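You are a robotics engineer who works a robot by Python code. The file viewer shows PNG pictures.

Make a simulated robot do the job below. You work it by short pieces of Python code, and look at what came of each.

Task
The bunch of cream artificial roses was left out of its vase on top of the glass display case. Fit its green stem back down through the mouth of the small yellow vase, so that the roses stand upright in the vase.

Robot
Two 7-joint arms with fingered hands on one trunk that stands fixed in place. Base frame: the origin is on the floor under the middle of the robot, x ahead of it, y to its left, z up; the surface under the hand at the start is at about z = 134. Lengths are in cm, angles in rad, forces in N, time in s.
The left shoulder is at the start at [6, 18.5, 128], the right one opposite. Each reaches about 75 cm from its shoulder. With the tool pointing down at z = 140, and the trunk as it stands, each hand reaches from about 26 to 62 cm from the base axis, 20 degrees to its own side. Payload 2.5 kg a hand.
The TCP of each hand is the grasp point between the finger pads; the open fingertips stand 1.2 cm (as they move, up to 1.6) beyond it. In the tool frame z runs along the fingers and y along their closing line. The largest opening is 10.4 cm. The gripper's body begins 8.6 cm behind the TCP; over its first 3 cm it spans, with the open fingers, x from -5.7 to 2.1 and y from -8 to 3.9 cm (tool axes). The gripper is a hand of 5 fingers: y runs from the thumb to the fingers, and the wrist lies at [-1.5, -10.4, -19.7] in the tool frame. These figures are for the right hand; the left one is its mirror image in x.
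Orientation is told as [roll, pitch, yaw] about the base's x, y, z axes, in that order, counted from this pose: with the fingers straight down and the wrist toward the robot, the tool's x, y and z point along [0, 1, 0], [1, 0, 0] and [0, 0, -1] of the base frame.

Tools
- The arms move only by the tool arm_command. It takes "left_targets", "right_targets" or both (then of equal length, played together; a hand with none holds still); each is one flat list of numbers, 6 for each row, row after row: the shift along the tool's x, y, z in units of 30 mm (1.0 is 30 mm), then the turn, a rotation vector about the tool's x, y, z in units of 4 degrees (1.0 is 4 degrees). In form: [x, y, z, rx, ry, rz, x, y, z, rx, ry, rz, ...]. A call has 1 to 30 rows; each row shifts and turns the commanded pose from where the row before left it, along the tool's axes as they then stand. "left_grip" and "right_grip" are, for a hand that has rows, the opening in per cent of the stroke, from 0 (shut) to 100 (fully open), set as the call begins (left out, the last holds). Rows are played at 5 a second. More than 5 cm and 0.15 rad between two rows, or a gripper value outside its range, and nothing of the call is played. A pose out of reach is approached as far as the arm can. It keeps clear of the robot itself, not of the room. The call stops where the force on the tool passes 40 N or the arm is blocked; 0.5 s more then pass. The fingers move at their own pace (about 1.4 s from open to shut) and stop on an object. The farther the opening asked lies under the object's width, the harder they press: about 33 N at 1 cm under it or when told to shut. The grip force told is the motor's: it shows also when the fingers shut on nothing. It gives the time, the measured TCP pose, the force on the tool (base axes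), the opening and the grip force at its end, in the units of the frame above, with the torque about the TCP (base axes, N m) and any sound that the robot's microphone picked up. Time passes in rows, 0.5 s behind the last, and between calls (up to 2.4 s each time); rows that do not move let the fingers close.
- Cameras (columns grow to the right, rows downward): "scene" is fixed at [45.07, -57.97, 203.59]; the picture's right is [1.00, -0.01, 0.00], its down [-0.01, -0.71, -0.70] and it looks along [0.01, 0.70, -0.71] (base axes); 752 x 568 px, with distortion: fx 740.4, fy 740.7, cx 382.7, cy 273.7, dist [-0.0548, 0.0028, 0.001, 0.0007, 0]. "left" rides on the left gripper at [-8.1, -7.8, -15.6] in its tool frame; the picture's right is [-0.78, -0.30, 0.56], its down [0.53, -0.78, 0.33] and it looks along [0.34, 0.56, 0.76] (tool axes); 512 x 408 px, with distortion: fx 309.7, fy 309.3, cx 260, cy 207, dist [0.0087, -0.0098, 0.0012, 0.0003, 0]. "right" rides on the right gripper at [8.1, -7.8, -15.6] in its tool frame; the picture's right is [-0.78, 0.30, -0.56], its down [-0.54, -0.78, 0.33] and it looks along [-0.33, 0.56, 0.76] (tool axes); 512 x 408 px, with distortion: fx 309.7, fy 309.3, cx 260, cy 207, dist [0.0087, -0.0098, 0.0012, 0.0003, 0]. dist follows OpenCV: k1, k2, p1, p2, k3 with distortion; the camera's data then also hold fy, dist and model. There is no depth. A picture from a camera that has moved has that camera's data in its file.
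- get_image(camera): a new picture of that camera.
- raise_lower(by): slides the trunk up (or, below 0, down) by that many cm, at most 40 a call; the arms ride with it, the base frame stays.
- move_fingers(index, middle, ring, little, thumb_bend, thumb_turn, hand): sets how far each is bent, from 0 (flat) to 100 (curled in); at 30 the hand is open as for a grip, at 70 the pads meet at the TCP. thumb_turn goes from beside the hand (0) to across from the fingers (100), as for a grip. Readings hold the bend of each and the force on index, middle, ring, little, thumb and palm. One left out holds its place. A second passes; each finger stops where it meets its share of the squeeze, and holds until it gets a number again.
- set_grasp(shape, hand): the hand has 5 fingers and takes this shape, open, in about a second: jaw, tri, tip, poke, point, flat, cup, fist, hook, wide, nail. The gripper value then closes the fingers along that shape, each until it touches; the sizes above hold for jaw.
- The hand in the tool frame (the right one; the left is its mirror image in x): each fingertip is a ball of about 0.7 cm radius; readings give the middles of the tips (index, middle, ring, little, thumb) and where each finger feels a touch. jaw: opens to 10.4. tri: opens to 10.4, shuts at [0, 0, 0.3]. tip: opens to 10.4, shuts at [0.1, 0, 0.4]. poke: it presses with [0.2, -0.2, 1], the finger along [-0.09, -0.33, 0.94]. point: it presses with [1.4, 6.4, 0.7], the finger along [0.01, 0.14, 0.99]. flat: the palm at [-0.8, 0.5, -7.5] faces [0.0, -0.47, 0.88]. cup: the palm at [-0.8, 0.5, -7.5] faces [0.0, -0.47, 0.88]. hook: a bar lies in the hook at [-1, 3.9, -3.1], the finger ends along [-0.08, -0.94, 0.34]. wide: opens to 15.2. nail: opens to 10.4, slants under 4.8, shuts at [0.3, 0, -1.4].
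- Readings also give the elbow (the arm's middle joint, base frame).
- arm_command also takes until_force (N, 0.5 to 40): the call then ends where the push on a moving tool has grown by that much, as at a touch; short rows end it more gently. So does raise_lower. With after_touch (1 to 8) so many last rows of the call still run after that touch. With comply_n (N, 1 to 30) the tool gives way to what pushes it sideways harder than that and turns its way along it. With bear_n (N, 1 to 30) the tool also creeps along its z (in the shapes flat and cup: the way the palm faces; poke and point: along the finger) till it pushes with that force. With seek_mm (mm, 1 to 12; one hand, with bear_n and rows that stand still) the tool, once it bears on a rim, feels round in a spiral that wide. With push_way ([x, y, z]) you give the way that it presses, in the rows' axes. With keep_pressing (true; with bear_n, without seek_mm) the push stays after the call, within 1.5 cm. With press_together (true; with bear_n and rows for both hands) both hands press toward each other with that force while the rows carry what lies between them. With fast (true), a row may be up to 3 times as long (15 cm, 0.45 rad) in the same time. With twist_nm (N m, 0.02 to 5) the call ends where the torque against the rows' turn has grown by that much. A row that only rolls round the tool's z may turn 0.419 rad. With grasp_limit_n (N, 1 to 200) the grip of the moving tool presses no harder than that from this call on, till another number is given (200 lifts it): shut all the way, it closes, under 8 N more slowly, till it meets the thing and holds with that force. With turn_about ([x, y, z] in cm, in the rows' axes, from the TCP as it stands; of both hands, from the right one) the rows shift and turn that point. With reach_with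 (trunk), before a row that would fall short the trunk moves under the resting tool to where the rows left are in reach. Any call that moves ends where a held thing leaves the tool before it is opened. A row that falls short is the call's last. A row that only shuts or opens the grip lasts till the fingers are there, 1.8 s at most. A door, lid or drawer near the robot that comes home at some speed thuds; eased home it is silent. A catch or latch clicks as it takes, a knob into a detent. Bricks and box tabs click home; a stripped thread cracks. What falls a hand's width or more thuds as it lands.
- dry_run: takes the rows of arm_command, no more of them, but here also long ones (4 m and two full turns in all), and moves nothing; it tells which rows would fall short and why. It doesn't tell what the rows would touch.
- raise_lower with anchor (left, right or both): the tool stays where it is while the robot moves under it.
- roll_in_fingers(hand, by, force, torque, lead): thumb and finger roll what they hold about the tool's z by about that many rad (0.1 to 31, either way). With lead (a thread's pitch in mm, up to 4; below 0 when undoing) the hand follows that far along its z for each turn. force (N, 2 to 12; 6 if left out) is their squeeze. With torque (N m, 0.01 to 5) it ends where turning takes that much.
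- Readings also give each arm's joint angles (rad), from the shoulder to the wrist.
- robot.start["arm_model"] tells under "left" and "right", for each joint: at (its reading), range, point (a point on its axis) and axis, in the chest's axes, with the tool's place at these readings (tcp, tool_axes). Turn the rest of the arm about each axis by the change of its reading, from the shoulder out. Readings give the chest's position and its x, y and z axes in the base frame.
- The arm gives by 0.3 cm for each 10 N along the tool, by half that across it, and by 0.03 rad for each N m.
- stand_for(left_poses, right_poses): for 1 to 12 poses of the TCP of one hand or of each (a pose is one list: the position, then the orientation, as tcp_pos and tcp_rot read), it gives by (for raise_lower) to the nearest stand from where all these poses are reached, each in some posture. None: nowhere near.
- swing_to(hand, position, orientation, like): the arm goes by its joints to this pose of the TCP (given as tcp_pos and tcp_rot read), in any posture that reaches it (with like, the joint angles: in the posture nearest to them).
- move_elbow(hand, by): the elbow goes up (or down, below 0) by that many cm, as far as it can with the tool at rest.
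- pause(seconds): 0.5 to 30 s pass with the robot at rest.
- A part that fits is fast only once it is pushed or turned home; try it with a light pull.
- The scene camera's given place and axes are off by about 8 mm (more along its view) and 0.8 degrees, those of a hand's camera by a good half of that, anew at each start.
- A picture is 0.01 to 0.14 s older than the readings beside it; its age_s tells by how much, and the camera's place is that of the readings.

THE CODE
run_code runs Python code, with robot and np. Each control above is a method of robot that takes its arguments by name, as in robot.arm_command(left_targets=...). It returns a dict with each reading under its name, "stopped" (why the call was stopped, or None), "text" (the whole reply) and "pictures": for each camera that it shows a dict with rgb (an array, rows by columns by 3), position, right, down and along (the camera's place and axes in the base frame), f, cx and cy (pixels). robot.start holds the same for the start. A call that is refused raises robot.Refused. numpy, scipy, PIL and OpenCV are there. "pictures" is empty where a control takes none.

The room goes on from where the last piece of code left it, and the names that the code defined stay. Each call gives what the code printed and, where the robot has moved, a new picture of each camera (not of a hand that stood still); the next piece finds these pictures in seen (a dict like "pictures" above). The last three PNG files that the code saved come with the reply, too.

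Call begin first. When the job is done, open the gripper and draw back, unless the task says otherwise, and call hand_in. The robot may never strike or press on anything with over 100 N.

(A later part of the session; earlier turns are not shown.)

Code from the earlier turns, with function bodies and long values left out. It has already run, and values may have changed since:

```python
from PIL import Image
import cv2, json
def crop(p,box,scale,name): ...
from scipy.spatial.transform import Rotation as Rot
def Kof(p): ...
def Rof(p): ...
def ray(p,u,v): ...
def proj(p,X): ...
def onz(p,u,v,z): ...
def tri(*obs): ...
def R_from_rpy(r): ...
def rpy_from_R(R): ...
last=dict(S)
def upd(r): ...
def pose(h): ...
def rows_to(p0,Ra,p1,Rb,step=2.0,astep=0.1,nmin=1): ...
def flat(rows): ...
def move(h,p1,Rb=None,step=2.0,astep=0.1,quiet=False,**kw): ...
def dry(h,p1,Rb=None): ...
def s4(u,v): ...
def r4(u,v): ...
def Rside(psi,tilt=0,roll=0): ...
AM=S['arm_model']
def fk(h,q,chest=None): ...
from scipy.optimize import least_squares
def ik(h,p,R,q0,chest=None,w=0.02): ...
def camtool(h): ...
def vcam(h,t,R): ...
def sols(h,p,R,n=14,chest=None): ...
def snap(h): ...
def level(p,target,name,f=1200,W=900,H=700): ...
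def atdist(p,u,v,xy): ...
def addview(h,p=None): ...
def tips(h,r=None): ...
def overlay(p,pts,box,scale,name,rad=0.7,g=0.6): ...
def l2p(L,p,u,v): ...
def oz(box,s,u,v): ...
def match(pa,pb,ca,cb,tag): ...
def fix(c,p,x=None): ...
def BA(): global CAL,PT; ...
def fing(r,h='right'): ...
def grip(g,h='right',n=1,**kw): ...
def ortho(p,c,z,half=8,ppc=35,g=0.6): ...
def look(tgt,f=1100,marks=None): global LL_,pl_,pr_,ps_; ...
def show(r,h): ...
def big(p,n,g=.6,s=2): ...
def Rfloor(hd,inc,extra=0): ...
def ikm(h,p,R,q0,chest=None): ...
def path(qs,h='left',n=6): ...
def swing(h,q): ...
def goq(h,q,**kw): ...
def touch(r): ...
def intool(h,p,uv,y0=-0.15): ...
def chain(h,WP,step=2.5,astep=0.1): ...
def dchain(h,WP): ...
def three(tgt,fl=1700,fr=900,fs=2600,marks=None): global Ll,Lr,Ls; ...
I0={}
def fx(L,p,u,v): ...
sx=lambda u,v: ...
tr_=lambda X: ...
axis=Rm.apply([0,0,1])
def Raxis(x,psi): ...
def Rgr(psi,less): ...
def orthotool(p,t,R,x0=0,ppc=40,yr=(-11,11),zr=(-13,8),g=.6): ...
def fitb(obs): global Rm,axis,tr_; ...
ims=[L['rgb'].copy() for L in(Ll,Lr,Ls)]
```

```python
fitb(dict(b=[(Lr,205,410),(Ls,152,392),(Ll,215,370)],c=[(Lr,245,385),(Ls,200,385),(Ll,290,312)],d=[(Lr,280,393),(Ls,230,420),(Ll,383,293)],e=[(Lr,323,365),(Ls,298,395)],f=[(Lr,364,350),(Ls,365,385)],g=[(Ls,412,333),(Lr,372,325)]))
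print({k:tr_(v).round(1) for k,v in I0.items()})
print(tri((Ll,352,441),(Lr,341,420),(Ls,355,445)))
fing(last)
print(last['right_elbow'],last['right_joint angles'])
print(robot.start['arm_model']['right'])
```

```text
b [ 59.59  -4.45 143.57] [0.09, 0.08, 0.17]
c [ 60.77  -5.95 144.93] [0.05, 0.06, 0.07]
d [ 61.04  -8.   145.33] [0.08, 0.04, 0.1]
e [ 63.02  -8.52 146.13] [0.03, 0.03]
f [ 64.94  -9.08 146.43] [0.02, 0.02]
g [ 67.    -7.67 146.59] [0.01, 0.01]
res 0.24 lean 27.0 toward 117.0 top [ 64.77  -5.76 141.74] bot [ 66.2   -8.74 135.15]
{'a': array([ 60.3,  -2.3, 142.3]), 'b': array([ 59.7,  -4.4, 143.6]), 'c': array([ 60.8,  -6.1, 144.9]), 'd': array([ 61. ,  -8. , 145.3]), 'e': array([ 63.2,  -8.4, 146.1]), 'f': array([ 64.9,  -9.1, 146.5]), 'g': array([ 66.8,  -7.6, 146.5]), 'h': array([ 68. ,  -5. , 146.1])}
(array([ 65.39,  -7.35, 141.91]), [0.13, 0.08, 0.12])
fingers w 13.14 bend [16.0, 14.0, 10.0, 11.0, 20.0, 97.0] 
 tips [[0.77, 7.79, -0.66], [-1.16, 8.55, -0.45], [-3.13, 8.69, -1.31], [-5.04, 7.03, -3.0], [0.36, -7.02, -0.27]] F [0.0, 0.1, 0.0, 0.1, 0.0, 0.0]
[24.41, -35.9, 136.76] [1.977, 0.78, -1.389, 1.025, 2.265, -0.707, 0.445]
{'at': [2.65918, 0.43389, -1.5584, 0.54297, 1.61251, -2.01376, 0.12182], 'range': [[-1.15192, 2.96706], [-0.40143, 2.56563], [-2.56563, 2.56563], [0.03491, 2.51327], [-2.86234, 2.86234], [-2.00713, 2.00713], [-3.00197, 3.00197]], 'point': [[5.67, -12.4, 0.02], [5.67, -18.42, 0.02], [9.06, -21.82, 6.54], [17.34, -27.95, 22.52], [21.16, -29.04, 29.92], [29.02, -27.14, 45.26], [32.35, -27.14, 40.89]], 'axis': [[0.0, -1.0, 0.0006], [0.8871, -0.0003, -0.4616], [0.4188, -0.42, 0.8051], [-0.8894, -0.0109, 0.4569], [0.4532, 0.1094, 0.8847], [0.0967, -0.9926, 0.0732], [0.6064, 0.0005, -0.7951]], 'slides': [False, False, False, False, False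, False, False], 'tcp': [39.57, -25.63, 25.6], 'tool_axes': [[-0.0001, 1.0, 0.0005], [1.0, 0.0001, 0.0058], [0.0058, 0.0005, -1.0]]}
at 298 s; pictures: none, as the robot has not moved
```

```python
VC=np.array([65.3,-7.35,141.95])
O=tr_(PT['stem_top']);A=axis.copy();SB=tr_(PT['stem_bot'])
def axv(lean,head):
    l,h=np.radians(lean),np.radians(head);return np.array([np.sin(l)*np.cos(h),np.sin(l)*np.sin(h),np.cos(l)])
def Rcr(A,psi):
    hd=np.array([np.cos(np.radians(psi)),np.sin(np.radians(psi)),0]);z=hd-np.array([0,0,1])*(hd@A)/A[2];z/=np.linalg.norm(z)
    return np.array([A,np.cross(z,A),z]).T
for psi in(75,80,85,90):
    R=Rcr(A,psi);T=O+R@[-1.4,0,1.8];W=T+R@[-1.5,-10.5,-19.7]
    R2=Rcr(axv(5,117),psi);T2=np.array([65.0,-6.5,143])+R2@[-.25,0,1.8];W2=T2+R2@[-1.5,-10.5,-19.7]
    print(psi,T.round(1),W.round(1),np.linalg.norm(W-[6,-18.5,128.7]).round(1),W2.round(1),np.linalg.norm(W2-[6,-18.5,128.7]).round(1))
    print(dchain('right',[(T-R[:,2]*10,R),(T,R),(T+R[:,0]*1.5,R),(T2,R2),(T2-[0,0,2],R2),(T2-[0,0,2]-R2[:,2]*9,R2)]))
```

```text
75 [ 65.5  -4.7 139.8] [ 51.1 -21.6 142.6] 47.3 [ 50.3 -21.2 141.8] 46.3
(9, 'every row is in reach')
80 [ 65.3  -4.7 139.8] [ 52.3 -22.6 143.3] 48.8 [ 51.6 -22.4 142. ] 47.7
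(9, 'every row is in reach')
85 [ 65.2  -4.7 139.8] [ 53.7 -23.4 144. ] 50.3 [ 53.1 -23.5 142.1] 49.2
(9, 'every row is in reach')
90 [ 65.1  -4.7 139.7] [ 55.1 -24.1 144.6] 51.9 [ 54.6 -24.5 142.2] 50.8
(10, 'right hand would fall short: row 2, 3 (row 2: the arm is stretched; short by 1.9 cm and 0.087 rad; another posture of the arm reaches the last pose; w')
at 298 s; pictures: scene
```

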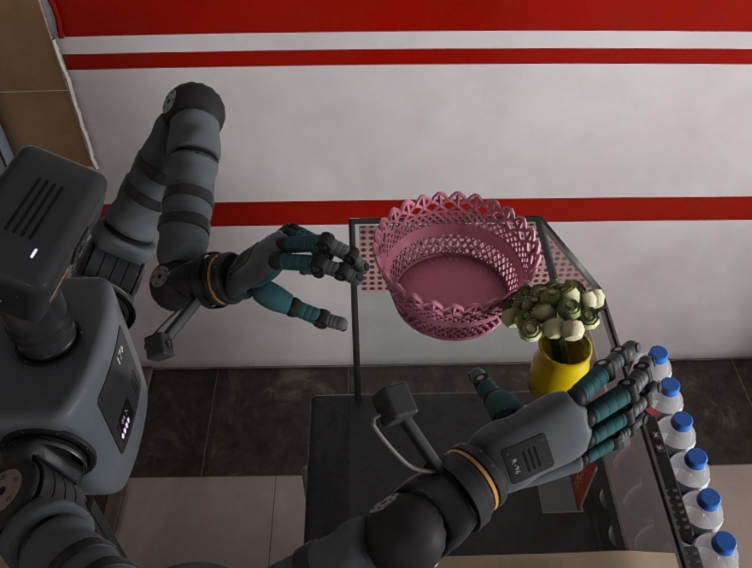

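```python
PS=82
Rc=Rcr(A,PS);Tc=O+Rc@[-1.4,0,1.8]
r=upd(robot.move_elbow(hand='right',by=7));show(r,'right')
r=upd(robot.move_fingers(hand='right',index=28,middle=20,ring=20,little=20,thumb_bend=33,thumb_turn=99));fing(r)
p0,R0=pose('right')
Tp=Tc-Rc[:,2]*11
print(p0,Tp)
print(dchain('right',[(Tp+[0,0,2],Rc),(Tp,Rc),(Tc,Rc)]))
r=move('right',Tp+[0,0,1],Rc,step=1.0,astep=.05,until_force=8)
print(tips('right'))
three([64,-7,143],fl=1400,fr=600,fs=2200)
```

```text
t 299.5 stop None heard None | {'tcp_pos': [61.32, -15.28, 148.75], 'tcp_rot': [1.187, -0.412, -0.138], 'contact_force': [0.3, -0.4, 0.3], 'gripper_width': 13.18, 'joint angles': [2.222, 0.766, -1.887, 1.019, 2.786, -0.602, 0.195], 'elbow': [23.02, -35.87, 140.33]}
fingers w 10.23 bend [28.0, 20.0, 20.0, 19.0, 33.0, 97.0] 
 tips [[0.68, 6.04, 0.22], [-1.08, 7.61, 0.07], [-2.87, 7.42, -0.44], [-4.74, 6.5, -2.42], [0.1, -5.62, 0.27]] F [0.0, 0.0, 0.1, 0.0, 0.0, 0.1]
[ 61.34 -15.29 148.75] [ 63.87660586 -14.73286867 144.0526592 ]
(8, 'right hand would fall short: row 2, 3, 4, 5, 6, 7, 8 (row 2: joint 4 at its end (1 is at the shoulder); short by 0.3 cm and 0.07 rad; no clear posture')
t 306.4 stop None heard None | {'tcp_pos': [60.1, -15.98, 146.37], 'tcp_rot': [0.612, -0.138, -0.026], 'contact_force': [0.1, 0.3, 0.5], 'gripper_width': 10.19, 'joint angles': [2.246, 0.234, -1.812, 0.103, 2.299, -1.417, 0.19], 'elbow': [27.08, -23.02, 144.59]}
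[[ 65.0187897  -18.01331008 149.31339226]
 [ 67.10587389 -18.47943886 148.3075078 ]
 [ 67.60620928 -18.64896054 146.51273012]
 [ 67.03230439 -19.90052824 144.0392889 ]
 [ 55.32249638 -13.7449345  144.4085614 ]]
at 306 s; pictures: scene, right, a.png
```

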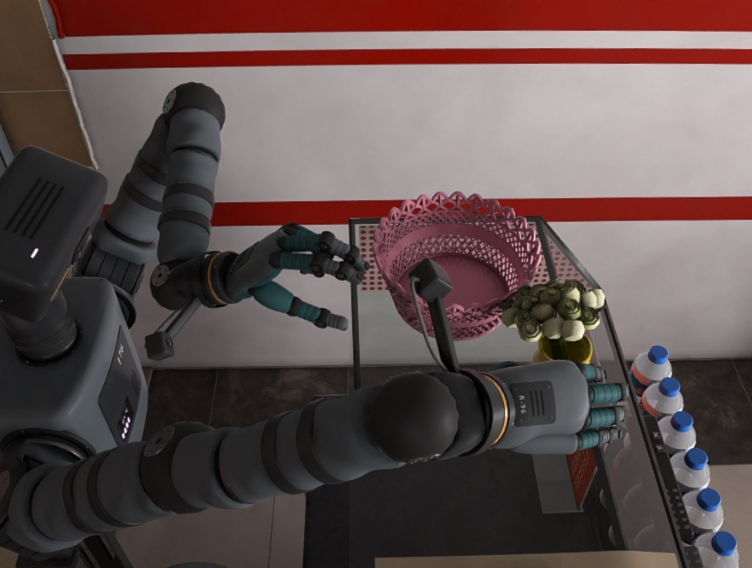

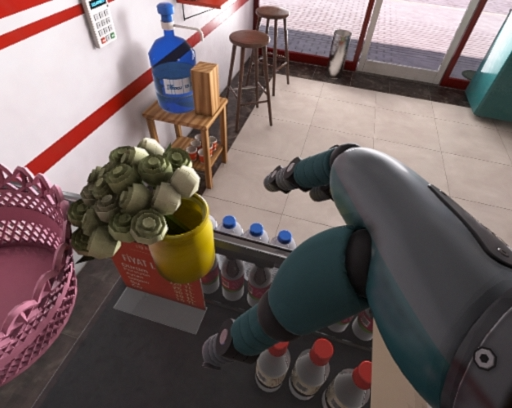

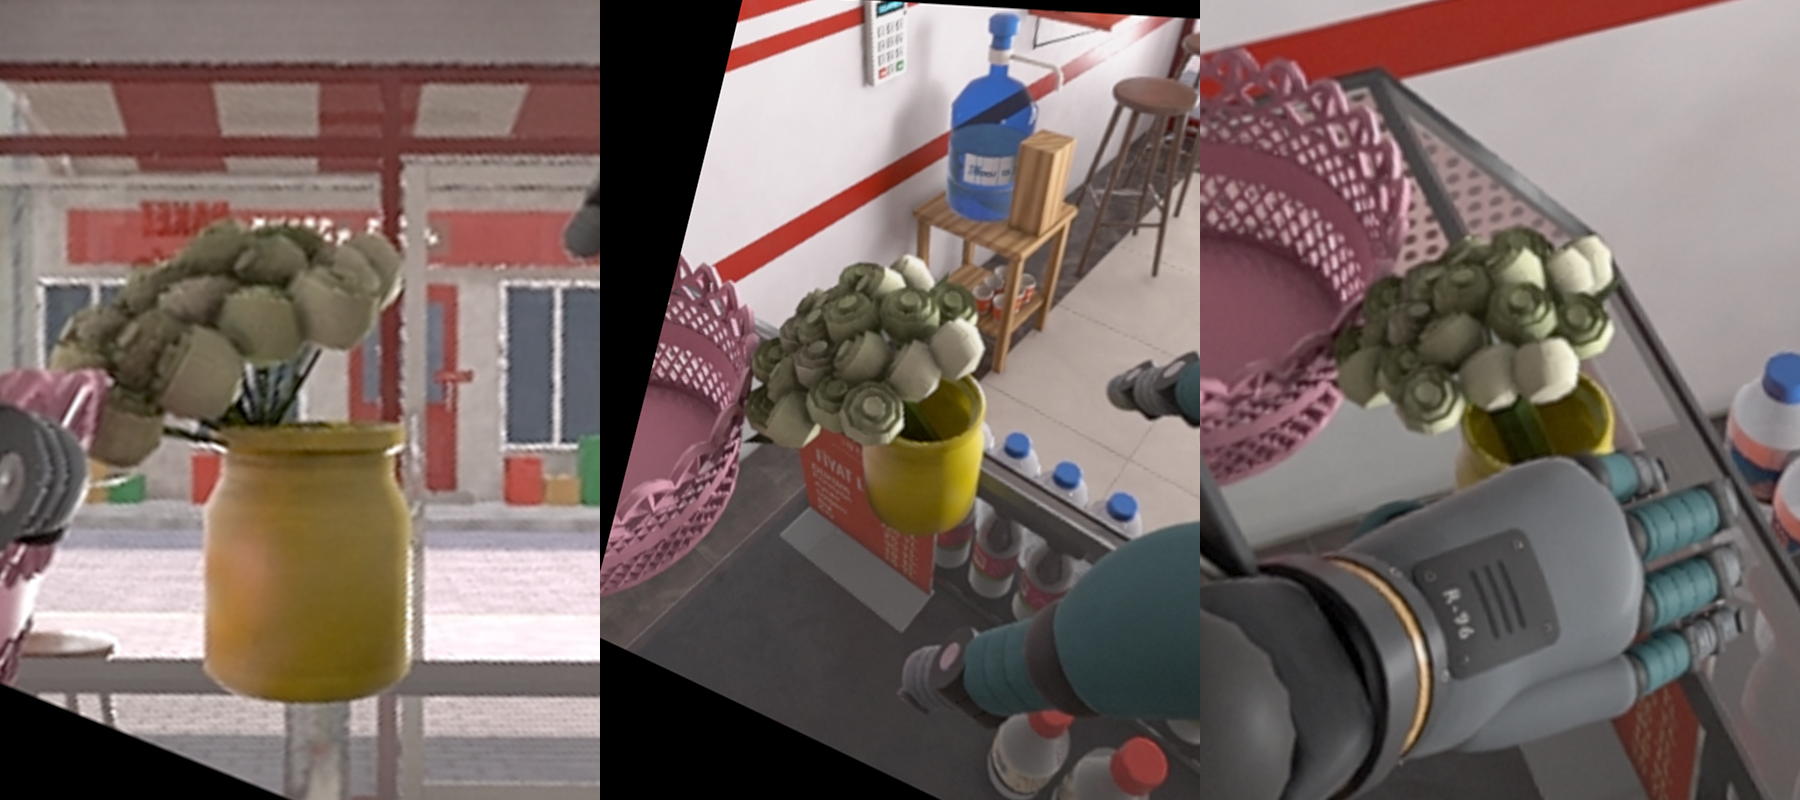

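```python
SH=np.array([6,-18.5,128.7])
def wd(T,R):
    W=T+R@[-1.5,-10.5,-19.7];return W.round(1),round(float(np.linalg.norm(W-SH)),1)
p0,R0=pose('right');print(wd(p0,R0),last.get('chest_position'),[k for k in last if 'chest' in k])
print(wd(Tp,Rc))
for psi,ln in((60,27),(65,27),(70,27),(70,20),(75,20),(75,15)):
    R=Rcr(axv(ln,125),psi)
    for T in([63.5,-13.5,142.5],[63,-13.5,143.5]):
        print(psi,ln,T,wd(np.array(T),R),dchain('right',[(np.array([60.5,-16,147]),Rcr(axv(ln,125),psi-10)),(np.array(T),R)])[1][:60])
```

```text
(array([ 46.6, -30.3, 135.7]), 42.8) None ['chest position', 'chest axes']
(array([ 51.5, -33. , 147.8]), 51.4)
60 27 [63.5, -13.5, 142.5] (array([ 45.5, -26.7, 141.1]), 42.2) right hand would fall short: row 1, 2, 3, 4, 5 (row 1: the a
60 27 [63, -13.5, 143.5] (array([ 45. , -26.7, 142.1]), 42.1) right hand would fall short: row 1, 2, 3, 4, 5 (row 1: the a
65 27 [63.5, -13.5, 142.5] (array([ 46.6, -28.2, 142. ]), 43.9) right hand would fall short: row 1, 2, 3, 4, 5 (row 1: the a
65 27 [63, -13.5, 143.5] (array([ 46.1, -28.2, 143. ]), 43.7) right hand would fall short: row 1, 2, 3, 4, 5 (row 1: the a
70 27 [63.5, -13.5, 142.5] (array([ 47.9, -29.5, 142.9]), 45.6) right hand would fall short: row 1, 2, 3, 4, 5 (row 1: the a
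70 27 [63, -13.5, 143.5] (array([ 47.4, -29.5, 143.9]), 45.5) right hand would fall short: row 1, 2, 3, 4, 5 (row 1: the a
70 20 [63.5, -13.5, 142.5] (array([ 47.5, -29.2, 142.2]), 45.0) right hand would fall short: row 1, 2, 3, 4, 5 (row 1: the a
70 20 [63, -13.5, 143.5] (array([ 47. , -29.2, 143.2]), 44.8) right hand would fall short: row 1, 2, 3, 4, 5 (row 1: the a
75 20 [63.5, -13.5, 142.5] (array([ 48.9, -30.4, 142.9]), 46.7) right hand would fall short: row 1, 2, 3, 4, 5 (row 1: the a
75 20 [63, -13.5, 143.5] (array([ 48.4, -30.4, 143.9]), 46.6) right hand would fall short: row 1, 2, 3, 4, 5 (row 1: the a
75 15 [63.5, -13.5, 142.5] (array([ 48.7, -30.2, 142.3]), 46.3) right hand would fall short: row 1, 2, 3, 4, 5 (row 1: the a
75 15 [63, -13.5, 143.5] (array([ 48.2, -30.2, 143.3]), 46.2) right hand would fall short: row 1, 2, 3, 4, 5 (row 1: the a
at 306 s; pictures: scene
```

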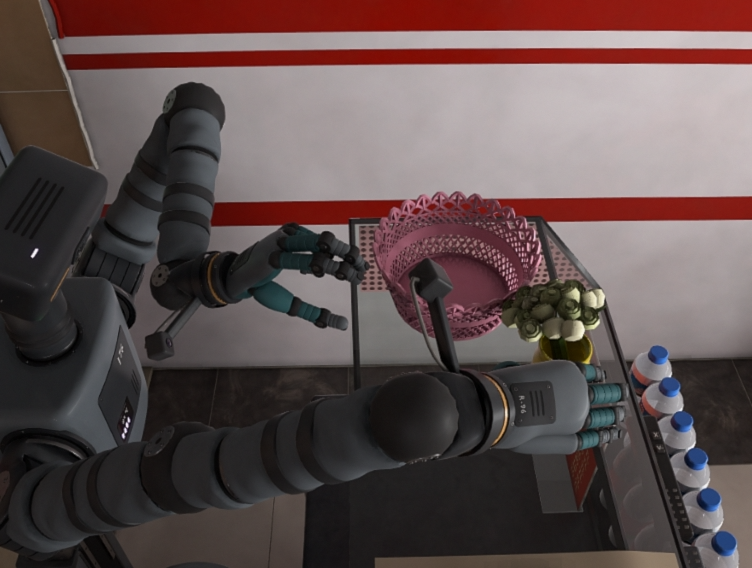

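```python
print(p0,R0)
print(R_from_rpy(last['right_tcp_rot']))
print(r['text'])
print(last['chest position'])
```

```text
[ 60.1  -15.98 146.37] [[-0.44584131  0.85490094  0.26527328]
 [-0.13121169 -0.35557489  0.9253918 ]
 [ 0.88544284  0.37777094  0.27070297]]
[[-0.54676645  0.81884997  0.17473171]
 [-0.60207789 -0.52953647  0.59757287]
 [ 0.58184934  0.2215307   0.78254424]]
clock: 306.4
left_tcp_pos: [41.99, -3.9, 146.55]
left_tcp_rot: [-0.013, -1.326, -0.272]
left_contact_force: [-0.2, 0.4, -0.2]
left_ft_torque: [0.01, -0.02, -0.01]
left_gripper_width: 7.35
left_gripper_force: 0.0
left_shape: tri
left_bend: [42.0, 42.0, 95.0, 96.0, 41.0, 99.0]
left_finger forces: [0.0, 0.0, 0.0, 0.1, 0.0, 0.0]
left_fingertips: [[-0.92, 4.33, 0.46], [0.86, 4.4, 0.41], [2.47, -0.67, -5.5], [3.73, -0.89, -6.19], [-0.08, -4.46, 0.27]]
left_joint angles: [2.546, 0.428, -1.813, 2.32, -2.777, 1.511, -1.127]
left_elbow: [20.54, 27.65, 149.27]
right_tcp_pos: [60.1, -15.98, 146.37]
right_tcp_rot: [0.612, -0.138, -0.026]
right_contact_force: [0.1, 0.3, 0.5]
right_ft_torque: [0.0, 0.02, -0.03]
right_gripper_width: 10.19
right_gripper_force: 0.0
right_shape: fingers
right_bend: [28.0, 20.0, 20.0, 19.0, 33.0, 97.0]
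right_finger forces: [0.1, 0.0, 0.0, 0.0, 0.0, 0.0]
right_fingertips: [[0.68, 6.04, 0.22], [-1.08, 7.61, 0.07], [-2.87, 7.42, -0.44], [-4.64, 6.44, -2.42], [0.1, -5.62, 0.27]]
right_joint angles: [2.246, 0.234, -1.812, 0.103, 2.299, -1.417, 0.19]
right_elbow: [27.08, -23.02, 144.59]
right joints allow a turn about the tool's z of: [0.0, 0.0]
trunk travel left (down, up): [-84.0, 1.0]
chest position: [0.55, 0.03, 128.56]
chest axes: [[1.0, 0.0, -0.0038], [0.0, 1.0, 0.0005], [0.0038, -0.0005, 1.0]]
[0.55, 0.03, 128.56]
at 306 s; pictures: none, as the robot has not moved
```

```python
R0=np.array([[0,1,0],[1,0,0],[0,0,-1.]]).T
pa,Ra_=pose('right');print(pa,Ra_);print(fk('right',last['right_joint angles']))
print(wd(pa,Ra_))
# names used by helpers
import types
used=set()
for n,f in list(globals().items()):
    if isinstance(f,types.FunctionType) and f.__globals__ is globals():
        used|={x for x in f.__code__.co_names if x in globals() and not callable(globals()[x])}
print(used)
```

```text
[ 60.1  -15.98 146.37] [[-0.05772504  0.99015833  0.12749233]
 [ 0.82027856 -0.02574992  0.5713843 ]
 [ 0.56904384  0.1375624  -0.81071924]]
(array([ 59.78240475, -15.83693832, 146.65664778]), array([[-0.05770712,  0.99026367,  0.12686771],
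       [ 0.81960255, -0.02556541,  0.57237133],
       [ 0.57002366,  0.13701258, -0.81014765]]), array([[  6.220076  , -12.37001   , 128.552254  ],
       [  6.21862685, -18.39000997, 128.54955347],
       [ 12.37179413, -20.26685291, 133.46681284],
       [ 27.38838318, -22.76494746, 144.85815092],
       [ 33.34247019, -25.7761432 , 149.95942651],
       [ 47.03261328, -28.08650748, 160.34941269],
       [ 50.86211698, -25.66101927, 157.24489535]]))
(array([ 47.3, -28.2, 160. ]), 52.7)
{'CAL', 'tracks', 'CT', 'pt', 'Ls', 'robot', 'rng', 'S', 'pairs', 'cv2', 'T', 'Ll', 'sc', 'rr', 'Rm', 'np', 'P0', 'AM', 'Lr', 'Ls0', 'views', 'Image', 'PT', 'pr_', 'last', 'ps_', 'sift', 'I0', 'R', 'pl_', 'CI', 'R0', 'V', 'SH', 'LL_', 'axis'}
at 306 s; pictures: none, as the robot has not moved
```

```python
R1=Rcr(axv(27,125),72)
T1=np.array([62.5,-15.5,145.5])
T2=np.array([63.8,-13.0,143.2]);R2=Rcr(axv(27,120),76)
print(wd(T1,R1),wd(T2,R2),wd(Tc,Rc))
rows=chain('right',[(T1,R1)],step=1.5,astep=.08)
print(len(rows));print(robot.dry_run(right_targets=flat(rows))['text'])
print(dchain('right',[(T1,R1),(T2,R2),(Tc,Rc)]))
ft=np.array(last['right_fingertips'])
for T_,R_ in((T1,R1),(T2,R2),(Tc,Rc)): print((T_+ft@R_.T).round(1))
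```

```text
(array([ 47.4, -32. , 146.3]), 47.0) (array([ 49.7, -30.2, 145.5]), 48.3) (array([ 52.9, -22.9, 143.6]), 49.4)
9
every row is in reach
right fingertips at the last pose, as now bent (base frame): [[67.8, -16.3, 148.1], [69.6, -17.5, 147.1], [69.7, -18.6, 145.6], [68.7, -20.8, 144.2], [57.2, -14.3, 143.5]]
(6, 'every row is in reach')
[[ 67.9 -16.2 148.1]
 [ 69.8 -17.3 147.2]
 [ 69.9 -18.4 145.6]
 [ 68.9 -20.6 144.3]
 [ 57.4 -14.2 143.6]]
[[ 69.4 -13.3 145.5]
 [ 71.3 -14.3 144.5]
 [ 71.4 -15.5 143. ]
 [ 70.4 -17.8 141.8]
 [ 58.5 -12.  141.5]]
[[ 71.   -4.4 141.7]
 [ 72.9  -5.3 140.6]
 [ 73.   -6.5 139.2]
 [ 72.2  -9.  138.1]
 [ 59.8  -4.2 138.4]]
at 306 s; pictures: scene
```

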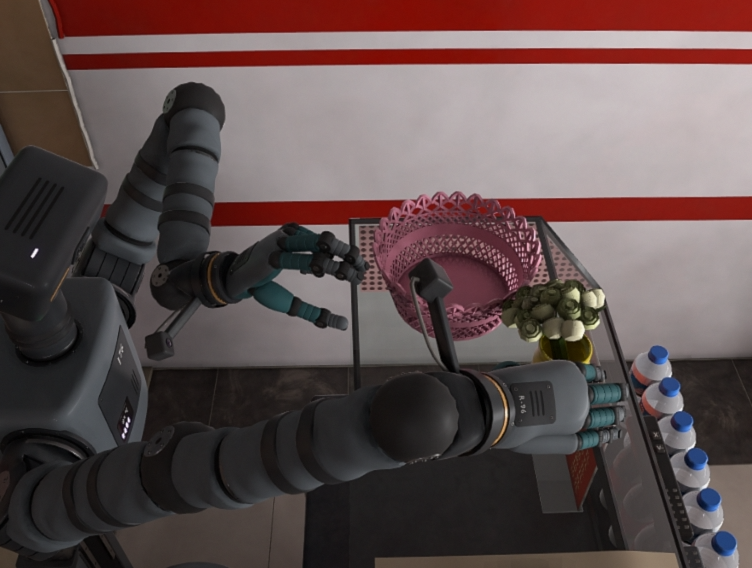

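```python
def go(h,p,Rr=None,step=1.0,astep=.05,**kw):
    pa,Ra=pose(h);Rr=Ra if Rr is None else Rr
    n,d=dchain(h,[(np.array(p,float),Rr)])
    if 'every row is in reach' not in d: raise Exception(d)
    return move(h,p,Rr,step=step,astep=astep,**kw)
r=go('right',T1+[0,0,1],R1,step=1.0,astep=.06,until_force=8)
print(tips('right').round(1));print(fk('right',last['right_joint angles'])[2].round(1))
```

```text
t 309.0 stop None heard None | {'tcp_pos': [62.32, -15.77, 146.42], 'tcp_rot': [1.251, -0.35, -0.201], 'contact_force': [0.2, -1.0, -0.1], 'gripper_width': 10.17, 'joint angles': [2.028, 0.819, -1.609, 1.086, 2.461, -0.564, 0.426], 'elbow': [23.67, -36.9, 137.21]}
[[ 67.8 -16.4 149. ]
 [ 69.6 -17.5 148. ]
 [ 69.8 -18.6 146.5]
 [ 68.7 -20.9 145.2]
 [ 57.2 -14.4 144.5]]
[[  6.2 -12.6 128.5]
 [  6.2 -18.6 128.5]
 [ 11.2 -24.5 130.9]
 [ 24.1 -37.  137.2]
 [ 31.8 -36.8 140.6]
 [ 47.  -32.2 147.5]
 [ 51.4 -28.8 147.3]]
at 309 s; pictures: scene, right
```

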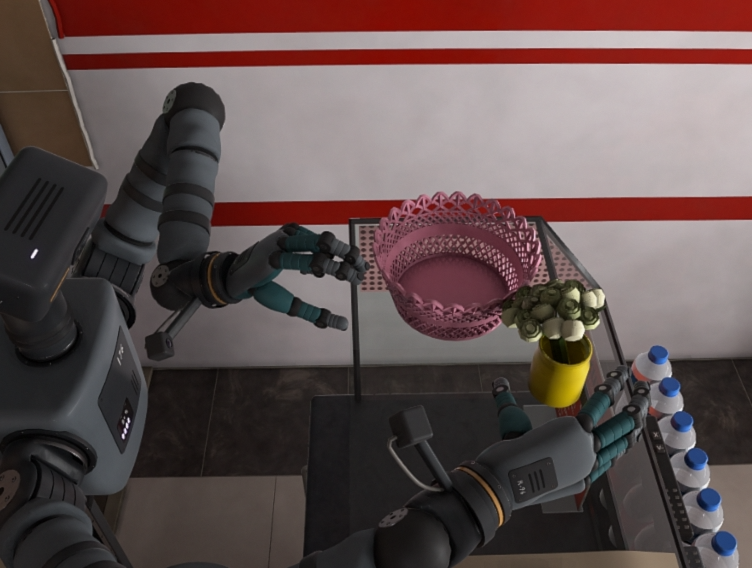

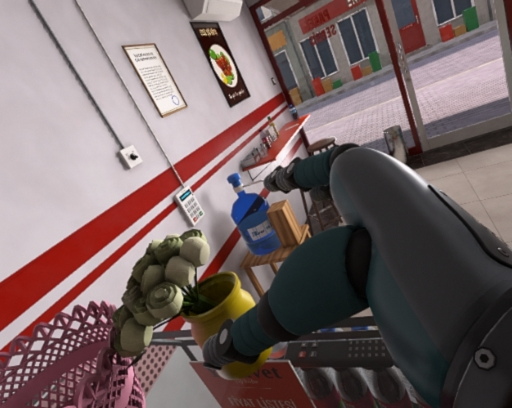

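```python
r=upd(robot.move_elbow(hand='right',by=6));show(r,'right')
r=go('right',T2,R2,step=1.0,astep=.05,until_force=6)
T3=Tc-Rc[:,2]*6.0
print(wd(T3,Rc))
r=go('right',T3,Rc,step=.7,astep=.04,until_force=5)
print(tips('right').round(1));print(fk('right',last['right_joint angles'])[2].round(1))
three([64,-7,142],fl=1400,fr=500,fs=2200,marks=tips('right'))
```

```text
t 310.0 stop None heard None | {'tcp_pos': [62.38, -15.64, 146.46], 'tcp_rot': [1.249, -0.352, -0.198], 'contact_force': [0.5, 1.4, -0.2], 'gripper_width': 10.17, 'joint angles': [2.173, 0.801, -1.892, 1.089, 2.791, -0.508, 0.241], 'elbow': [23.15, -36.39, 139.57]}
t 312.3 stop None heard None | {'tcp_pos': [63.86, -12.87, 143.26], 'tcp_rot': [1.205, -0.303, -0.134], 'contact_force': [-0.5, 0.5, 0.9], 'gripper_width': 10.17, 'joint angles': [2.063, 0.723, -1.805, 1.012, 2.726, -0.562, 0.251], 'elbow': [25.11, -35.05, 138.08]}
(array([ 52.1, -28.4, 145.9]), 50.2)
t 313.9 stop None heard None | {'tcp_pos': [64.45, -10.28, 142.12], 'tcp_rot': [1.16, -0.234, -0.04], 'contact_force': [1.0, 0.6, 0.3], 'gripper_width': 10.17, 'joint angles': [1.958, 0.599, -1.625, 0.824, 2.573, -0.749, 0.3], 'elbow': [27.68, -32.19, 137.7]}
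[[ 70.2 -10.  144. ]
 [ 72.1 -11.  142.9]
 [ 72.2 -12.1 141.5]
 [ 71.3 -14.6 140.4]
 [ 59.   -9.8 140.8]]
[[  6.2 -12.4 128.7]
 [  6.2 -18.5 128.7]
 [ 12.4 -23.  131.3]
 [ 28.  -32.  137.5]
 [ 35.8 -32.2 140.4]
 [ 51.7 -28.3 146.1]
 [ 55.5 -24.4 145.2]]
at 314 s; pictures: scene, right, a.png
```

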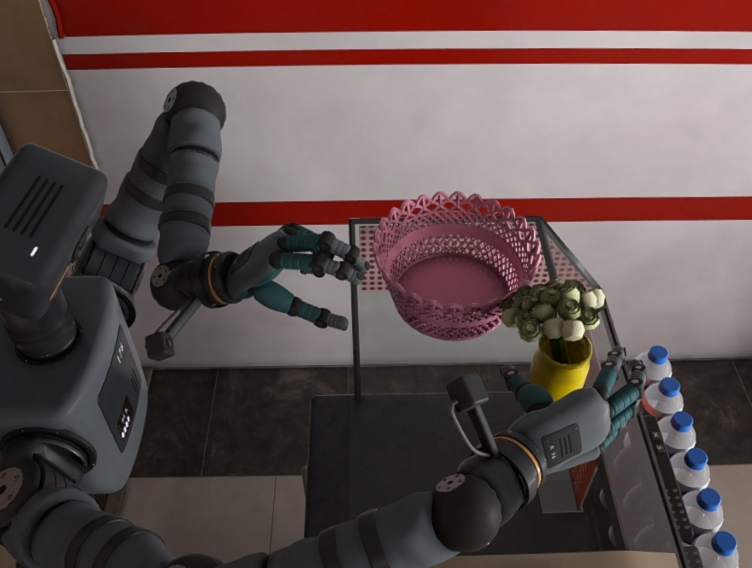

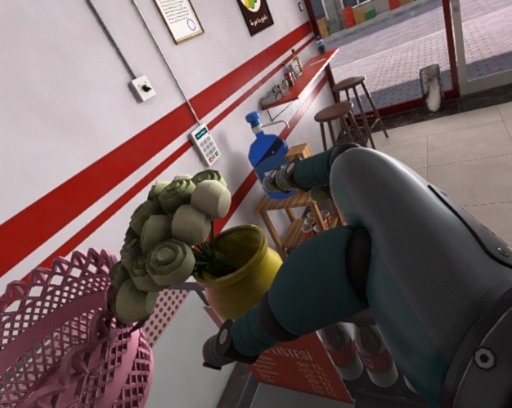

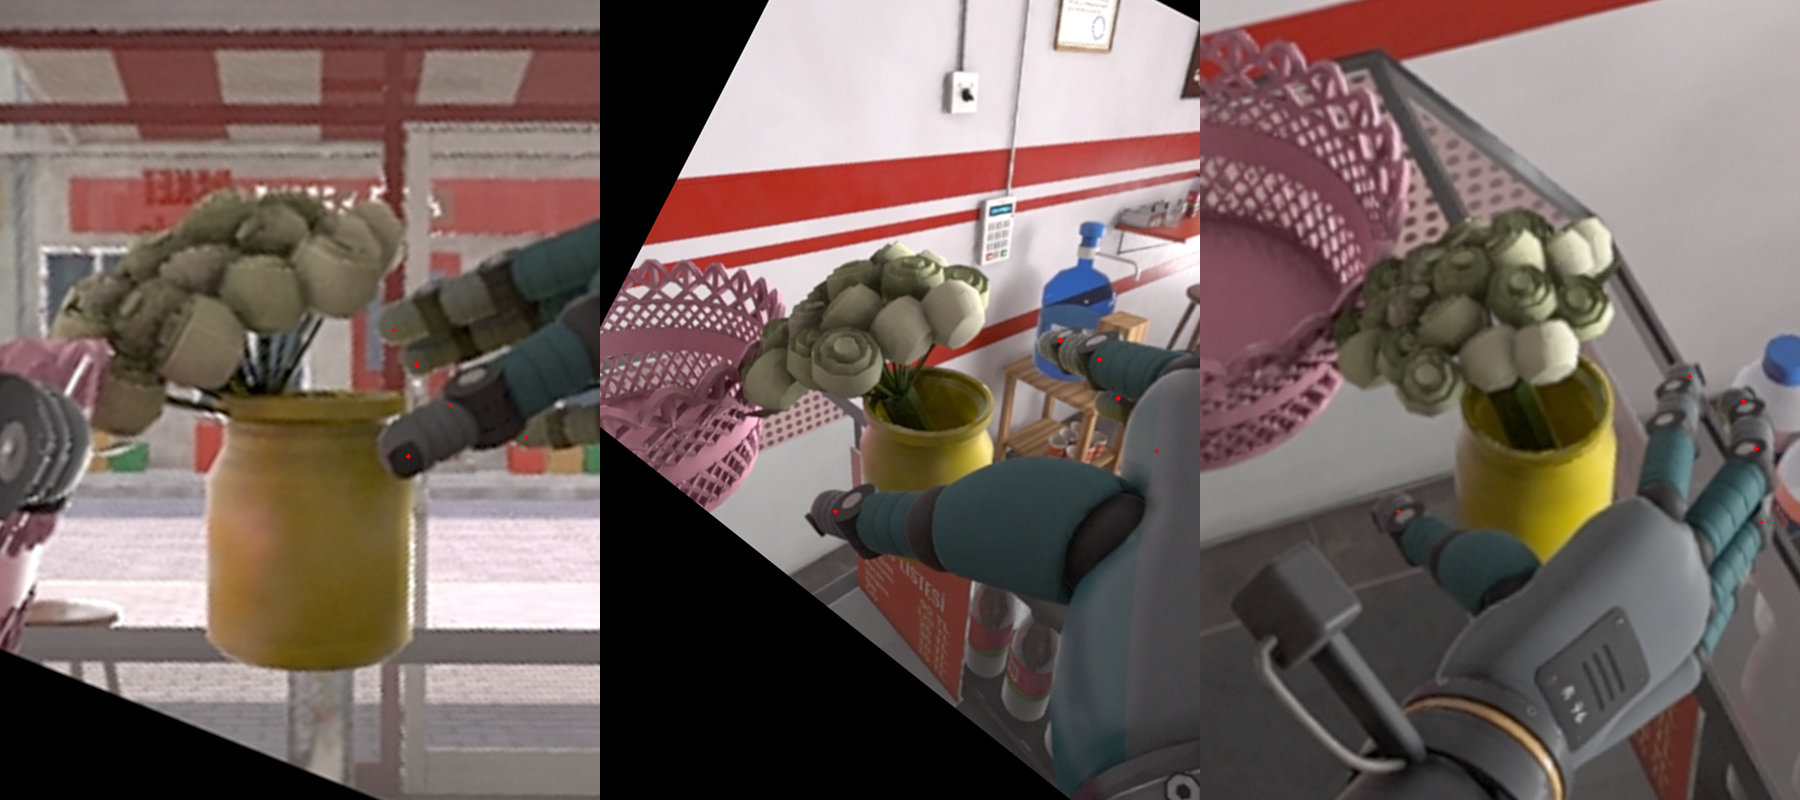

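```python
pa,Ra_=pose('right')
def tl(X): return (Ra_.T@(np.array(X)-pa)).round(2)
for n,o in dict(ip=[(Ll,480,408),(Lr,255,512),(Ls,210,520)],mcp=[(Ll,575,335),(Lr,330,525),(Ls,250,553)],fat=[(Lr,420,525),(Ls,290,575)],base=[(Lr,505,535),(Ls,335,600)],ipip=[(Ll,490,285),(Lr,495,358),(Ls,472,412)],imcp=[(Lr,600,380),(Ls,462,505)]).items():
    X,e=tri(*o);print(n,tl(X),e)
for z in(134.5,138,140,141.95):
    print(z,(Rc.T@(np.array([VC[0],VC[1],z])-Tc)).round(2))
for k,v in I0.items(): print(k,(Rc.T@(tr_(v)-Tc)).round(1))
```

```text
ip [ 0.62 -5.39 -1.76] [0.16, 0.08, 0.14]
mcp [ 0.81 -4.45 -4.82] [0.23, 0.16, 0.15]
fat [ 0.57 -3.39 -6.91] [0.05, 0.05]
base [-0.13 -2.29 -8.18] [0.13, 0.13]
ipip [ 1.12  4.43 -3.1 ] [0.18, 0.37, 0.35]
imcp [ 0.94  2.76 -7.62] [0.06, 0.06]
134.5 [-5.8  -1.15 -0.38]
138 [-2.68 -0.32 -1.73]
140 [-0.9   0.16 -2.51]
141.95 [ 0.84  0.62 -3.26]
a [ 4.3 -4.3  0.6]
b [ 4.7 -4.5 -1.9]
c [ 4.9 -3.1 -3.9]
d [ 4.5 -2.7 -5.7]
e [ 4.5 -0.4 -6.1]
f [ 4.2  1.4 -6.7]
g [ 4.5  3.1 -5.1]
h [ 4.9  4.2 -2.3]
at 314 s; pictures: none, as the robot has not moved
```

```python
def Rh(psi,tilt,roll):
    # roll>0: fingers side up, thumb side down
    Rr=Rside(psi,tilt,0)
    return Rr@Rot.from_euler('z',np.radians(-roll)).as_matrix()
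print(Rh(82,22,15).round(2),Rc.round(2))
lo_,hi_=np.array(AM['right']['range']).T
def ikq5(p,Rr,q5,q0):
    def f(q):
        a,B,_=fk('right',q); return np.r_[a-p,20*Rot.from_matrix(Rr.T@B).as_rotvec(),5*(q[4]-q5)]
    s=least_squares(f,np.clip(q0,lo_+.01,hi_-.01),bounds=(lo_,hi_));return s.x,np.linalg.norm(f(s.x)[:6])
def fore(q):
    P=fk('right',q)[2];a,b=P[4],P[5]
    t=(41.5-a[0])/(b[0]-a[0]);return P[3].round(1),(a+t*(b-a)).round(1),b.round(1),P[6].round(1)
qn=np.array(last['right_joint angles'])
for T_,R_ in(([65.2,-4.6,139.9],Rh(82,10,14)),([65.3,-4.8,141.4],Rh(82,8,14)),([65.4,-4.6,143.2],Rh(82,0,3)),([65.4,-4.6,141.2],Rh(82,2,3)),([65.4,-4.6,141.2],Rh(72,2,3))):
    for q5 in(2.5,2.8):
        q,e=ikq5(np.array(T_),R_,q5,qn);print(T_,q.round(2),round(e,2),fore(q))
```

```text
[[-0.21  0.97  0.13]
 [ 0.39 -0.04  0.92]
 [ 0.9   0.24 -0.37]] [[-0.2   0.97  0.13]
 [ 0.41 -0.04  0.91]
 [ 0.89  0.24 -0.39]]
[65.2, -4.6, 139.9] [ 1.71  0.58 -1.39  1.    2.5  -0.46  0.36] 0.0 (array([ 29.6, -31.6, 132.4]), array([ 41.5, -28.3, 135.8]), array([ 52.7, -23.2, 139.4]), array([ 56.5, -19.2, 139.4]))
[65.2, -4.6, 139.9] [ 1.81  0.58 -1.59  1.    2.8  -0.42  0.19] 0.0 (array([ 29.2, -31.7, 134.2]), array([ 41.5, -28.3, 136.9]), array([ 52.7, -23.2, 139.4]), array([ 56.5, -19.2, 139.4]))
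[65.3, -4.8, 141.4] [ 1.72  0.57 -1.35  0.98  2.5  -0.48  0.37] 0.0 (array([ 29.8, -31.3, 132.6]), array([ 41.5, -28.3, 136.2]), array([ 52.8, -23.3, 140.2]), array([ 56.6, -19.4, 140.4]))
[65.3, -4.8, 141.4] [ 1.81  0.57 -1.56  0.98  2.8  -0.44  0.2 ] 0.0 (array([ 29.3, -31.4, 134.3]), array([ 41.5, -28.3, 137.3]), array([ 52.8, -23.3, 140.2]), array([ 56.6, -19.4, 140.4]))
[65.4, -4.6, 143.2] [ 1.76  0.57 -1.42  1.    2.5  -0.43  0.66] 0.0 (array([ 29.6, -31.3, 133.6]), array([ 41.5, -27.9, 137.4]), array([ 52.4, -22.7, 141.2]), array([ 56.3, -18.8, 141.3]))
[65.4, -4.6, 143.2] [ 1.85  0.57 -1.61  1.    2.8  -0.4   0.48] 0.0 (array([ 29.1, -31.4, 135.2]), array([ 41.5, -27.8, 138.4]), array([ 52.4, -22.7, 141.2]), array([ 56.3, -18.8, 141.3]))
[65.4, -4.6, 141.2] [ 1.74  0.58 -1.44  1.03  2.5  -0.42  0.63] 0.0 (array([ 29.4, -31.7, 133.1]), array([ 41.5, -28.1, 136.5]), array([ 52.4, -22.7, 139.8]), array([ 56.3, -18.9, 139.9]))
[65.4, -4.6, 141.2] [ 1.83  0.59 -1.63  1.03  2.8  -0.39  0.45] 0.0 (array([ 29. , -31.8, 134.8]), array([ 41.5, -28. , 137.5]), array([ 52.4, -22.7, 139.8]), array([ 56.3, -18.9, 139.9]))
[65.4, -4.6, 141.2] [ 2.02  0.63 -1.91  1.27  2.5  -0.05  0.94] 0.0 (array([ 27.2, -32.8, 138.1]), array([ 41.5, -25.5, 139.4]), array([ 49.4, -20.2, 139.8]), array([ 53.9, -17.1, 139.9]))
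[65.4, -4.6, 141.2] [ 2.03  0.62 -1.94  1.27  2.8  -0.04  0.66] 0.0 (array([ 27.2, -32.7, 138.4]), array([ 41.5, -25.4, 139.6]), array([ 49.4, -20.2, 139.8]), array([ 53.9, -17.1, 139.9]))
at 314 s; pictures: none, as the robot has not moved
```

```python
qf=np.array([2.1,.55,-2.1,1.0,0.5,0.45,2.8])
POS=[([62.5,-15,150],Rh(75,15,10)),([63.8,-13,143],Rh(80,12,14)),([65.2,-4.6,139.9],Rh(82,10,14)),([65.3,-4.8,141.4],Rh(82,8,14)),([65.4,-4.6,143.2],Rh(82,0,3)),([65.4,-4.6,141.2],Rh(82,2,3)),([65.4,-4.6,141.2],Rh(88,2,3))]
for T_,R_ in POS:
    print(T_)
    for q5 in(0.3,0.7,1.1):
        q,e=ikq5(np.array(T_),R_,q5,qf);print('   ',q.round(2),round(e,2),fore(q)[:3])
```

```text
[62.5, -15, 150]
    [ 2.47  0.59 -2.57  1.02  0.61  0.58  3.  ] 2.11 (array([ 21.9, -32.6, 145.7]), array([ 41.5, -32.1, 148.9]), array([ 47.2, -31.5, 149.4]))
    [ 2.46  0.58 -2.57  1.01  0.63  0.58  3.  ] 2.08 (array([ 22.2, -32.4, 145.6]), array([ 41.5, -32. , 148.7]), array([ 47.4, -31.5, 149.3]))
    [ 2.45  0.58 -2.57  1.    0.65  0.59  3.  ] 2.15 (array([ 22.4, -32.3, 145.5]), array([ 41.5, -32. , 148.6]), array([ 47.7, -31.4, 149.1]))
[63.8, -13, 143]
    [ 2.15  0.67 -2.17  0.96  0.32  0.6   3.  ] 0.09 (array([ 25.4, -33.9, 140. ]), array([ 41.5, -32.8, 142.3]), array([ 50.7, -31.1, 143.1]))
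    [ 2.26  0.58 -2.48  0.96  0.7   0.67  2.83] 0.0 (array([ 25.2, -32.3, 142.3]), array([ 41.5, -32.1, 143.3]), array([ 50.7, -31.1, 143.2]))
    [ 2.29  0.56 -2.57  1.    0.89  0.67  2.7 ] 0.65 (array([ 25. , -32. , 142.8]), array([ 41.5, -31.8, 143.1]), array([ 50.5, -30.9, 142.4]))
[65.2, -4.6, 139.9]
    [ 1.98  0.55 -1.97  1.    0.3   0.42  2.94] 0.0 (array([ 28.5, -31.1, 137.6]), array([ 41.5, -27.8, 138.9]), array([ 52.7, -23.2, 139.4]))
    [ 2.09  0.5  -2.22  1.    0.7   0.47  2.71] 0.0 (array([ 28.1, -30. , 139.7]), array([ 41.5, -27.1, 140.1]), array([ 52.7, -23.2, 139.4]))
    [ 2.19  0.4  -2.52  1.    1.1   0.59  2.54] 0.0 (array([ 27.8, -28. , 142.1]), array([ 41.5, -26. , 141.3]), array([ 52.7, -23.2, 139.4]))
[65.3, -4.8, 141.4]
    [ 1.98  0.55 -1.95  0.98  0.3   0.43  2.96] 0.0 (array([ 28.5, -30.9, 137.7]), array([ 41.5, -27.8, 139.3]), array([ 52.8, -23.3, 140.2]))
    [ 2.09  0.5  -2.21  0.98  0.7   0.49  2.74] 0.0 (array([ 28.1, -29.9, 139.8]), array([ 41.5, -27.1, 140.5]), array([ 52.8, -23.3, 140.2]))
    [ 2.19  0.4  -2.51  0.98  1.1   0.6   2.57] 0.0 (array([ 27.7, -27.9, 142.1]), array([ 41.5, -26. , 141.8]), array([ 52.8, -23.3, 140.2]))
[65.4, -4.6, 143.2]
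    [ 2.02  0.55 -2.01  1.05  0.52  0.36  3.  ] 0.9 (array([ 28.1, -31.1, 138.4]), array([ 41.5, -27.2, 139.7]), array([ 52.1, -22.5, 140.1]))
    [ 2.12  0.49 -2.21  1.    0.7   0.44  2.99] 0.0 (array([ 27.8, -29.8, 140.5]), array([ 41.5, -26.6, 141.4]), array([ 52.4, -22.7, 141.2]))
    [ 2.22  0.4  -2.5   1.    1.1   0.55  2.82] 0.0 (array([ 27.4, -27.8, 142.7]), array([ 41.5, -25.5, 142.5]), array([ 52.4, -22.7, 141.2]))
[65.4, -4.6, 141.2]
    [ 2.01  0.56 -2.02  1.06  0.48  0.36  3.  ] 0.72 (array([ 28.2, -31.3, 138. ]), array([ 41.5, -27.4, 138.9]), array([ 52.2, -22.6, 139. ]))
    [ 2.1   0.5  -2.22  1.03  0.7   0.43  2.95] 0.0 (array([ 27.9, -30.1, 140. ]), array([ 41.5, -26.8, 140.4]), array([ 52.4, -22.7, 139.8]))
    [ 2.2   0.41 -2.51  1.03  1.1   0.54  2.77] 0.0 (array([ 27.5, -28.1, 142.4]), array([ 41.5, -25.7, 141.6]), array([ 52.4, -22.7, 139.8]))
[65.4, -4.6, 141.2]
    [ 1.98  0.5  -2.07  0.91  0.52  0.56  3.  ] 1.06 (array([ 29.1, -29.9, 137.7]), array([ 41.5, -27.8, 138.7]), array([ 53.9, -23.7, 138.8]))
    [ 2.06  0.43 -2.3   0.84  0.72  0.66  3.  ] 0.15 (array([ 29.1, -28.3, 139.5]), array([ 41.5, -27. , 140.2]), array([ 54.3, -24. , 139.7]))
    [ 2.14  0.35 -2.57  0.84  1.05  0.74  2.89] 0.16 (array([ 28.9, -26.6, 141.1]), array([ 41.5, -25.9, 141.2]), array([ 54.3, -23.9, 139.7]))
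at 314 s; pictures: none, as the robot has not moved
```

```python
r=go('right',T2+[-.3,-1.5,1],R2,step=1.0,astep=.05,until_force=6)
r=go('right',[61.5,-17,149],Rh(70,15,10),step=1.5,astep=.06)
r=go('right',[61.0,-17,149],Rh(52,10,5),step=1.5,astep=.06)
r=upd(robot.move_elbow(hand='right',by=8));show(r,'right')
```

```text
t 316.4 stop None heard None | {'tcp_pos': [63.51, -14.61, 144.11], 'tcp_rot': [1.201, -0.306, -0.128], 'contact_force': [-0.3, 0.0, 0.3], 'gripper_width': 10.17, 'joint angles': [1.93, 0.737, -1.485, 0.955, 2.407, -0.695, 0.38], 'elbow': [25.76, -35.48, 136.35]}
t 317.7 stop None heard None | {'tcp_pos': [61.36, -16.98, 149.06], 'tcp_rot': [1.311, -0.166, -0.301], 'contact_force': [-0.1, 1.0, -0.5], 'gripper_width': 10.17, 'joint angles': [2.143, 0.826, -1.655, 1.098, 2.255, -0.639, 0.85], 'elbow': [22.51, -36.99, 138.97]}
t 319.5 stop None heard None | {'tcp_pos': [61.04, -16.88, 148.9], 'tcp_rot': [1.391, -0.091, -0.648], 'contact_force': [1.3, -0.3, -0.2], 'gripper_width': 10.17, 'joint angles': [2.616, 0.777, -2.33, 1.494, 1.438, -0.318, 2.175], 'elbow': [17.31, -36.26, 145.54]}
t 320.3 stop None heard None | {'tcp_pos': [61.11, -16.9, 148.78], 'tcp_rot': [1.392, -0.095, -0.646], 'contact_force': [0.5, -0.8, -0.2], 'gripper_width': 10.17, 'joint angles': [2.731, 0.674, -2.56, 1.494, 1.541, -0.175, 2.218], 'elbow': [16.01, -34.49, 148.05]}
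at 320 s; pictures: scene, right
```

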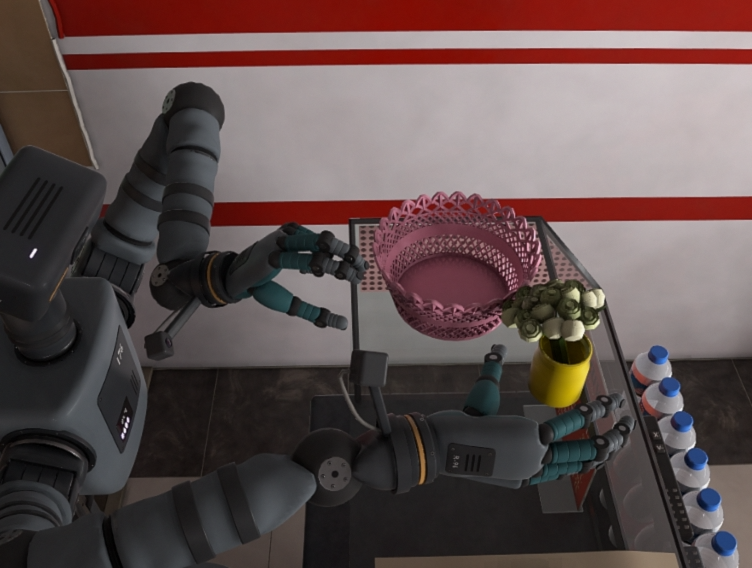

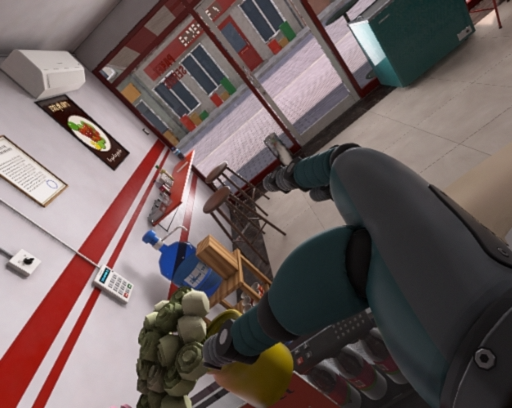

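```python
r=go('right',[61.0,-17,145.3],Rh(53,0,8),step=1.0,astep=.05,until_force=8)
print(fore(np.array(last['right_joint angles'])))
r=upd(robot.move_elbow(hand='right',by=4));show(r,'right')
print(fore(np.array(last['right_joint angles'])))
```

```text
t 322.2 stop None heard None | {'tcp_pos': [60.9, -16.99, 145.41], 'tcp_rot': [1.572, -0.131, -0.647], 'contact_force': [0.9, -0.3, -0.4], 'gripper_width': 10.17, 'joint angles': [2.248, 0.991, -1.962, 1.682, 0.532, -0.37, 2.834], 'elbow': [19.01, -40.35, 138.04]}
(array([ 19.3, -40.1, 138.1]), array([ 41.5, -25.7, 142.7]), array([ 40.4, -26.5, 142.5]), array([ 45.7, -25. , 143. ]))
t 322.9 stop None heard None | {'tcp_pos': [60.89, -16.95, 145.44], 'tcp_rot': [1.572, -0.133, -0.647], 'contact_force': [-0.6, 0.1, 0.6], 'gripper_width': 10.17, 'joint angles': [2.316, 0.972, -2.058, 1.679, 0.471, -0.346, 2.939], 'elbow': [19.09, -39.78, 139.39]}
(array([ 19. , -39.9, 139.1]), array([ 41.5, -25.8, 142.8]), array([ 40.5, -26.6, 142.7]), array([ 45.7, -25. , 143.1]))
at 323 s; pictures: scene, right
```

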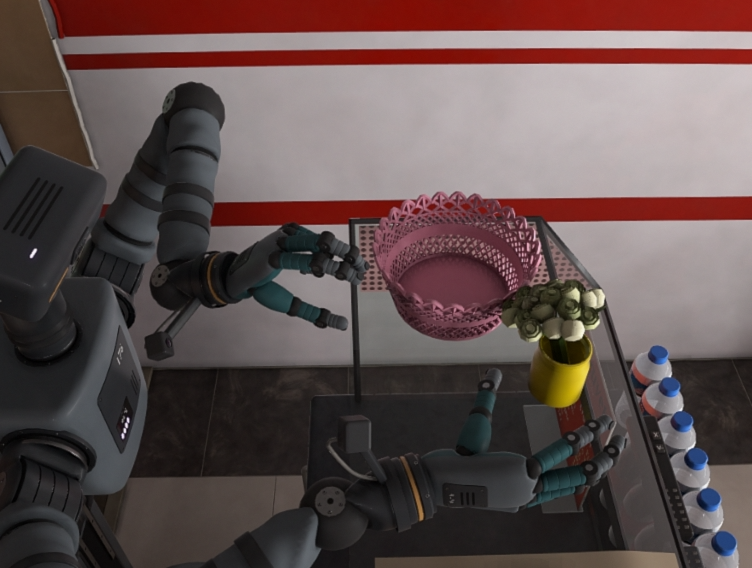

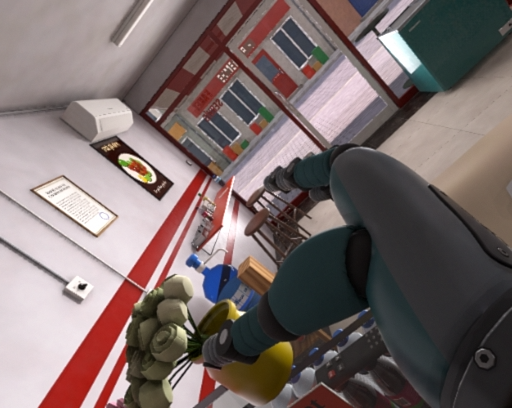

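```python
def st():
    q=np.array(last['right_joint angles']);print('   fore',fore(q)[:3])
r=go('right',[62,-16,145.5],Rh(68,6,12),step=1.0,astep=.04,until_force=8);st()
r=go('right',[63.2,-14.5,144.5],Rh(78,13,13),step=1.0,astep=.04,until_force=8);st()
r=upd(robot.move_elbow(hand='right',by=3));show(r,'right');st()
```

```text
t 325.1 stop None heard None | {'tcp_pos': [62.17, -15.99, 145.58], 'tcp_rot': [1.462, -0.208, -0.363], 'contact_force': [-1.1, 0.1, 0.4], 'gripper_width': 10.17, 'joint angles': [2.445, 0.782, -2.421, 1.344, 0.757, 0.258, 2.747], 'elbow': [19.97, -36.56, 143.21]}
   fore (array([ 20.1, -36.7, 143.1]), array([ 41.5, -31.7, 144.2]), array([ 45. , -30.7, 144.2]))
t 326.8 stop None heard None | {'tcp_pos': [63.1, -14.49, 144.39], 'tcp_rot': [1.337, -0.22, -0.161], 'contact_force': [0.1, 0.2, -0.6], 'gripper_width': 10.17, 'joint angles': [2.363, 0.6, -2.546, 1.011, 0.663, 0.642, 2.906], 'elbow': [23.27, -32.62, 143.66]}
   fore (array([ 23.4, -32.9, 143.9]), array([ 41.5, -32.6, 145.4]), array([ 48.9, -32. , 145.4]))
t 327.3 stop None heard None | {'tcp_pos': [63.12, -14.54, 144.44], 'tcp_rot': [1.34, -0.22, -0.164], 'contact_force': [-0.3, -0.2, -0.4], 'gripper_width': 10.17, 'joint angles': [2.363, 0.6, -2.546, 1.009, 0.663, 0.642, 2.906], 'elbow': [23.27, -32.62, 143.66]}
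   fore (array([ 23.4, -32.9, 143.8]), array([ 41.5, -32.7, 145.4]), array([ 48.9, -32. , 145.5]))
at 327 s; pictures: scene, right
```

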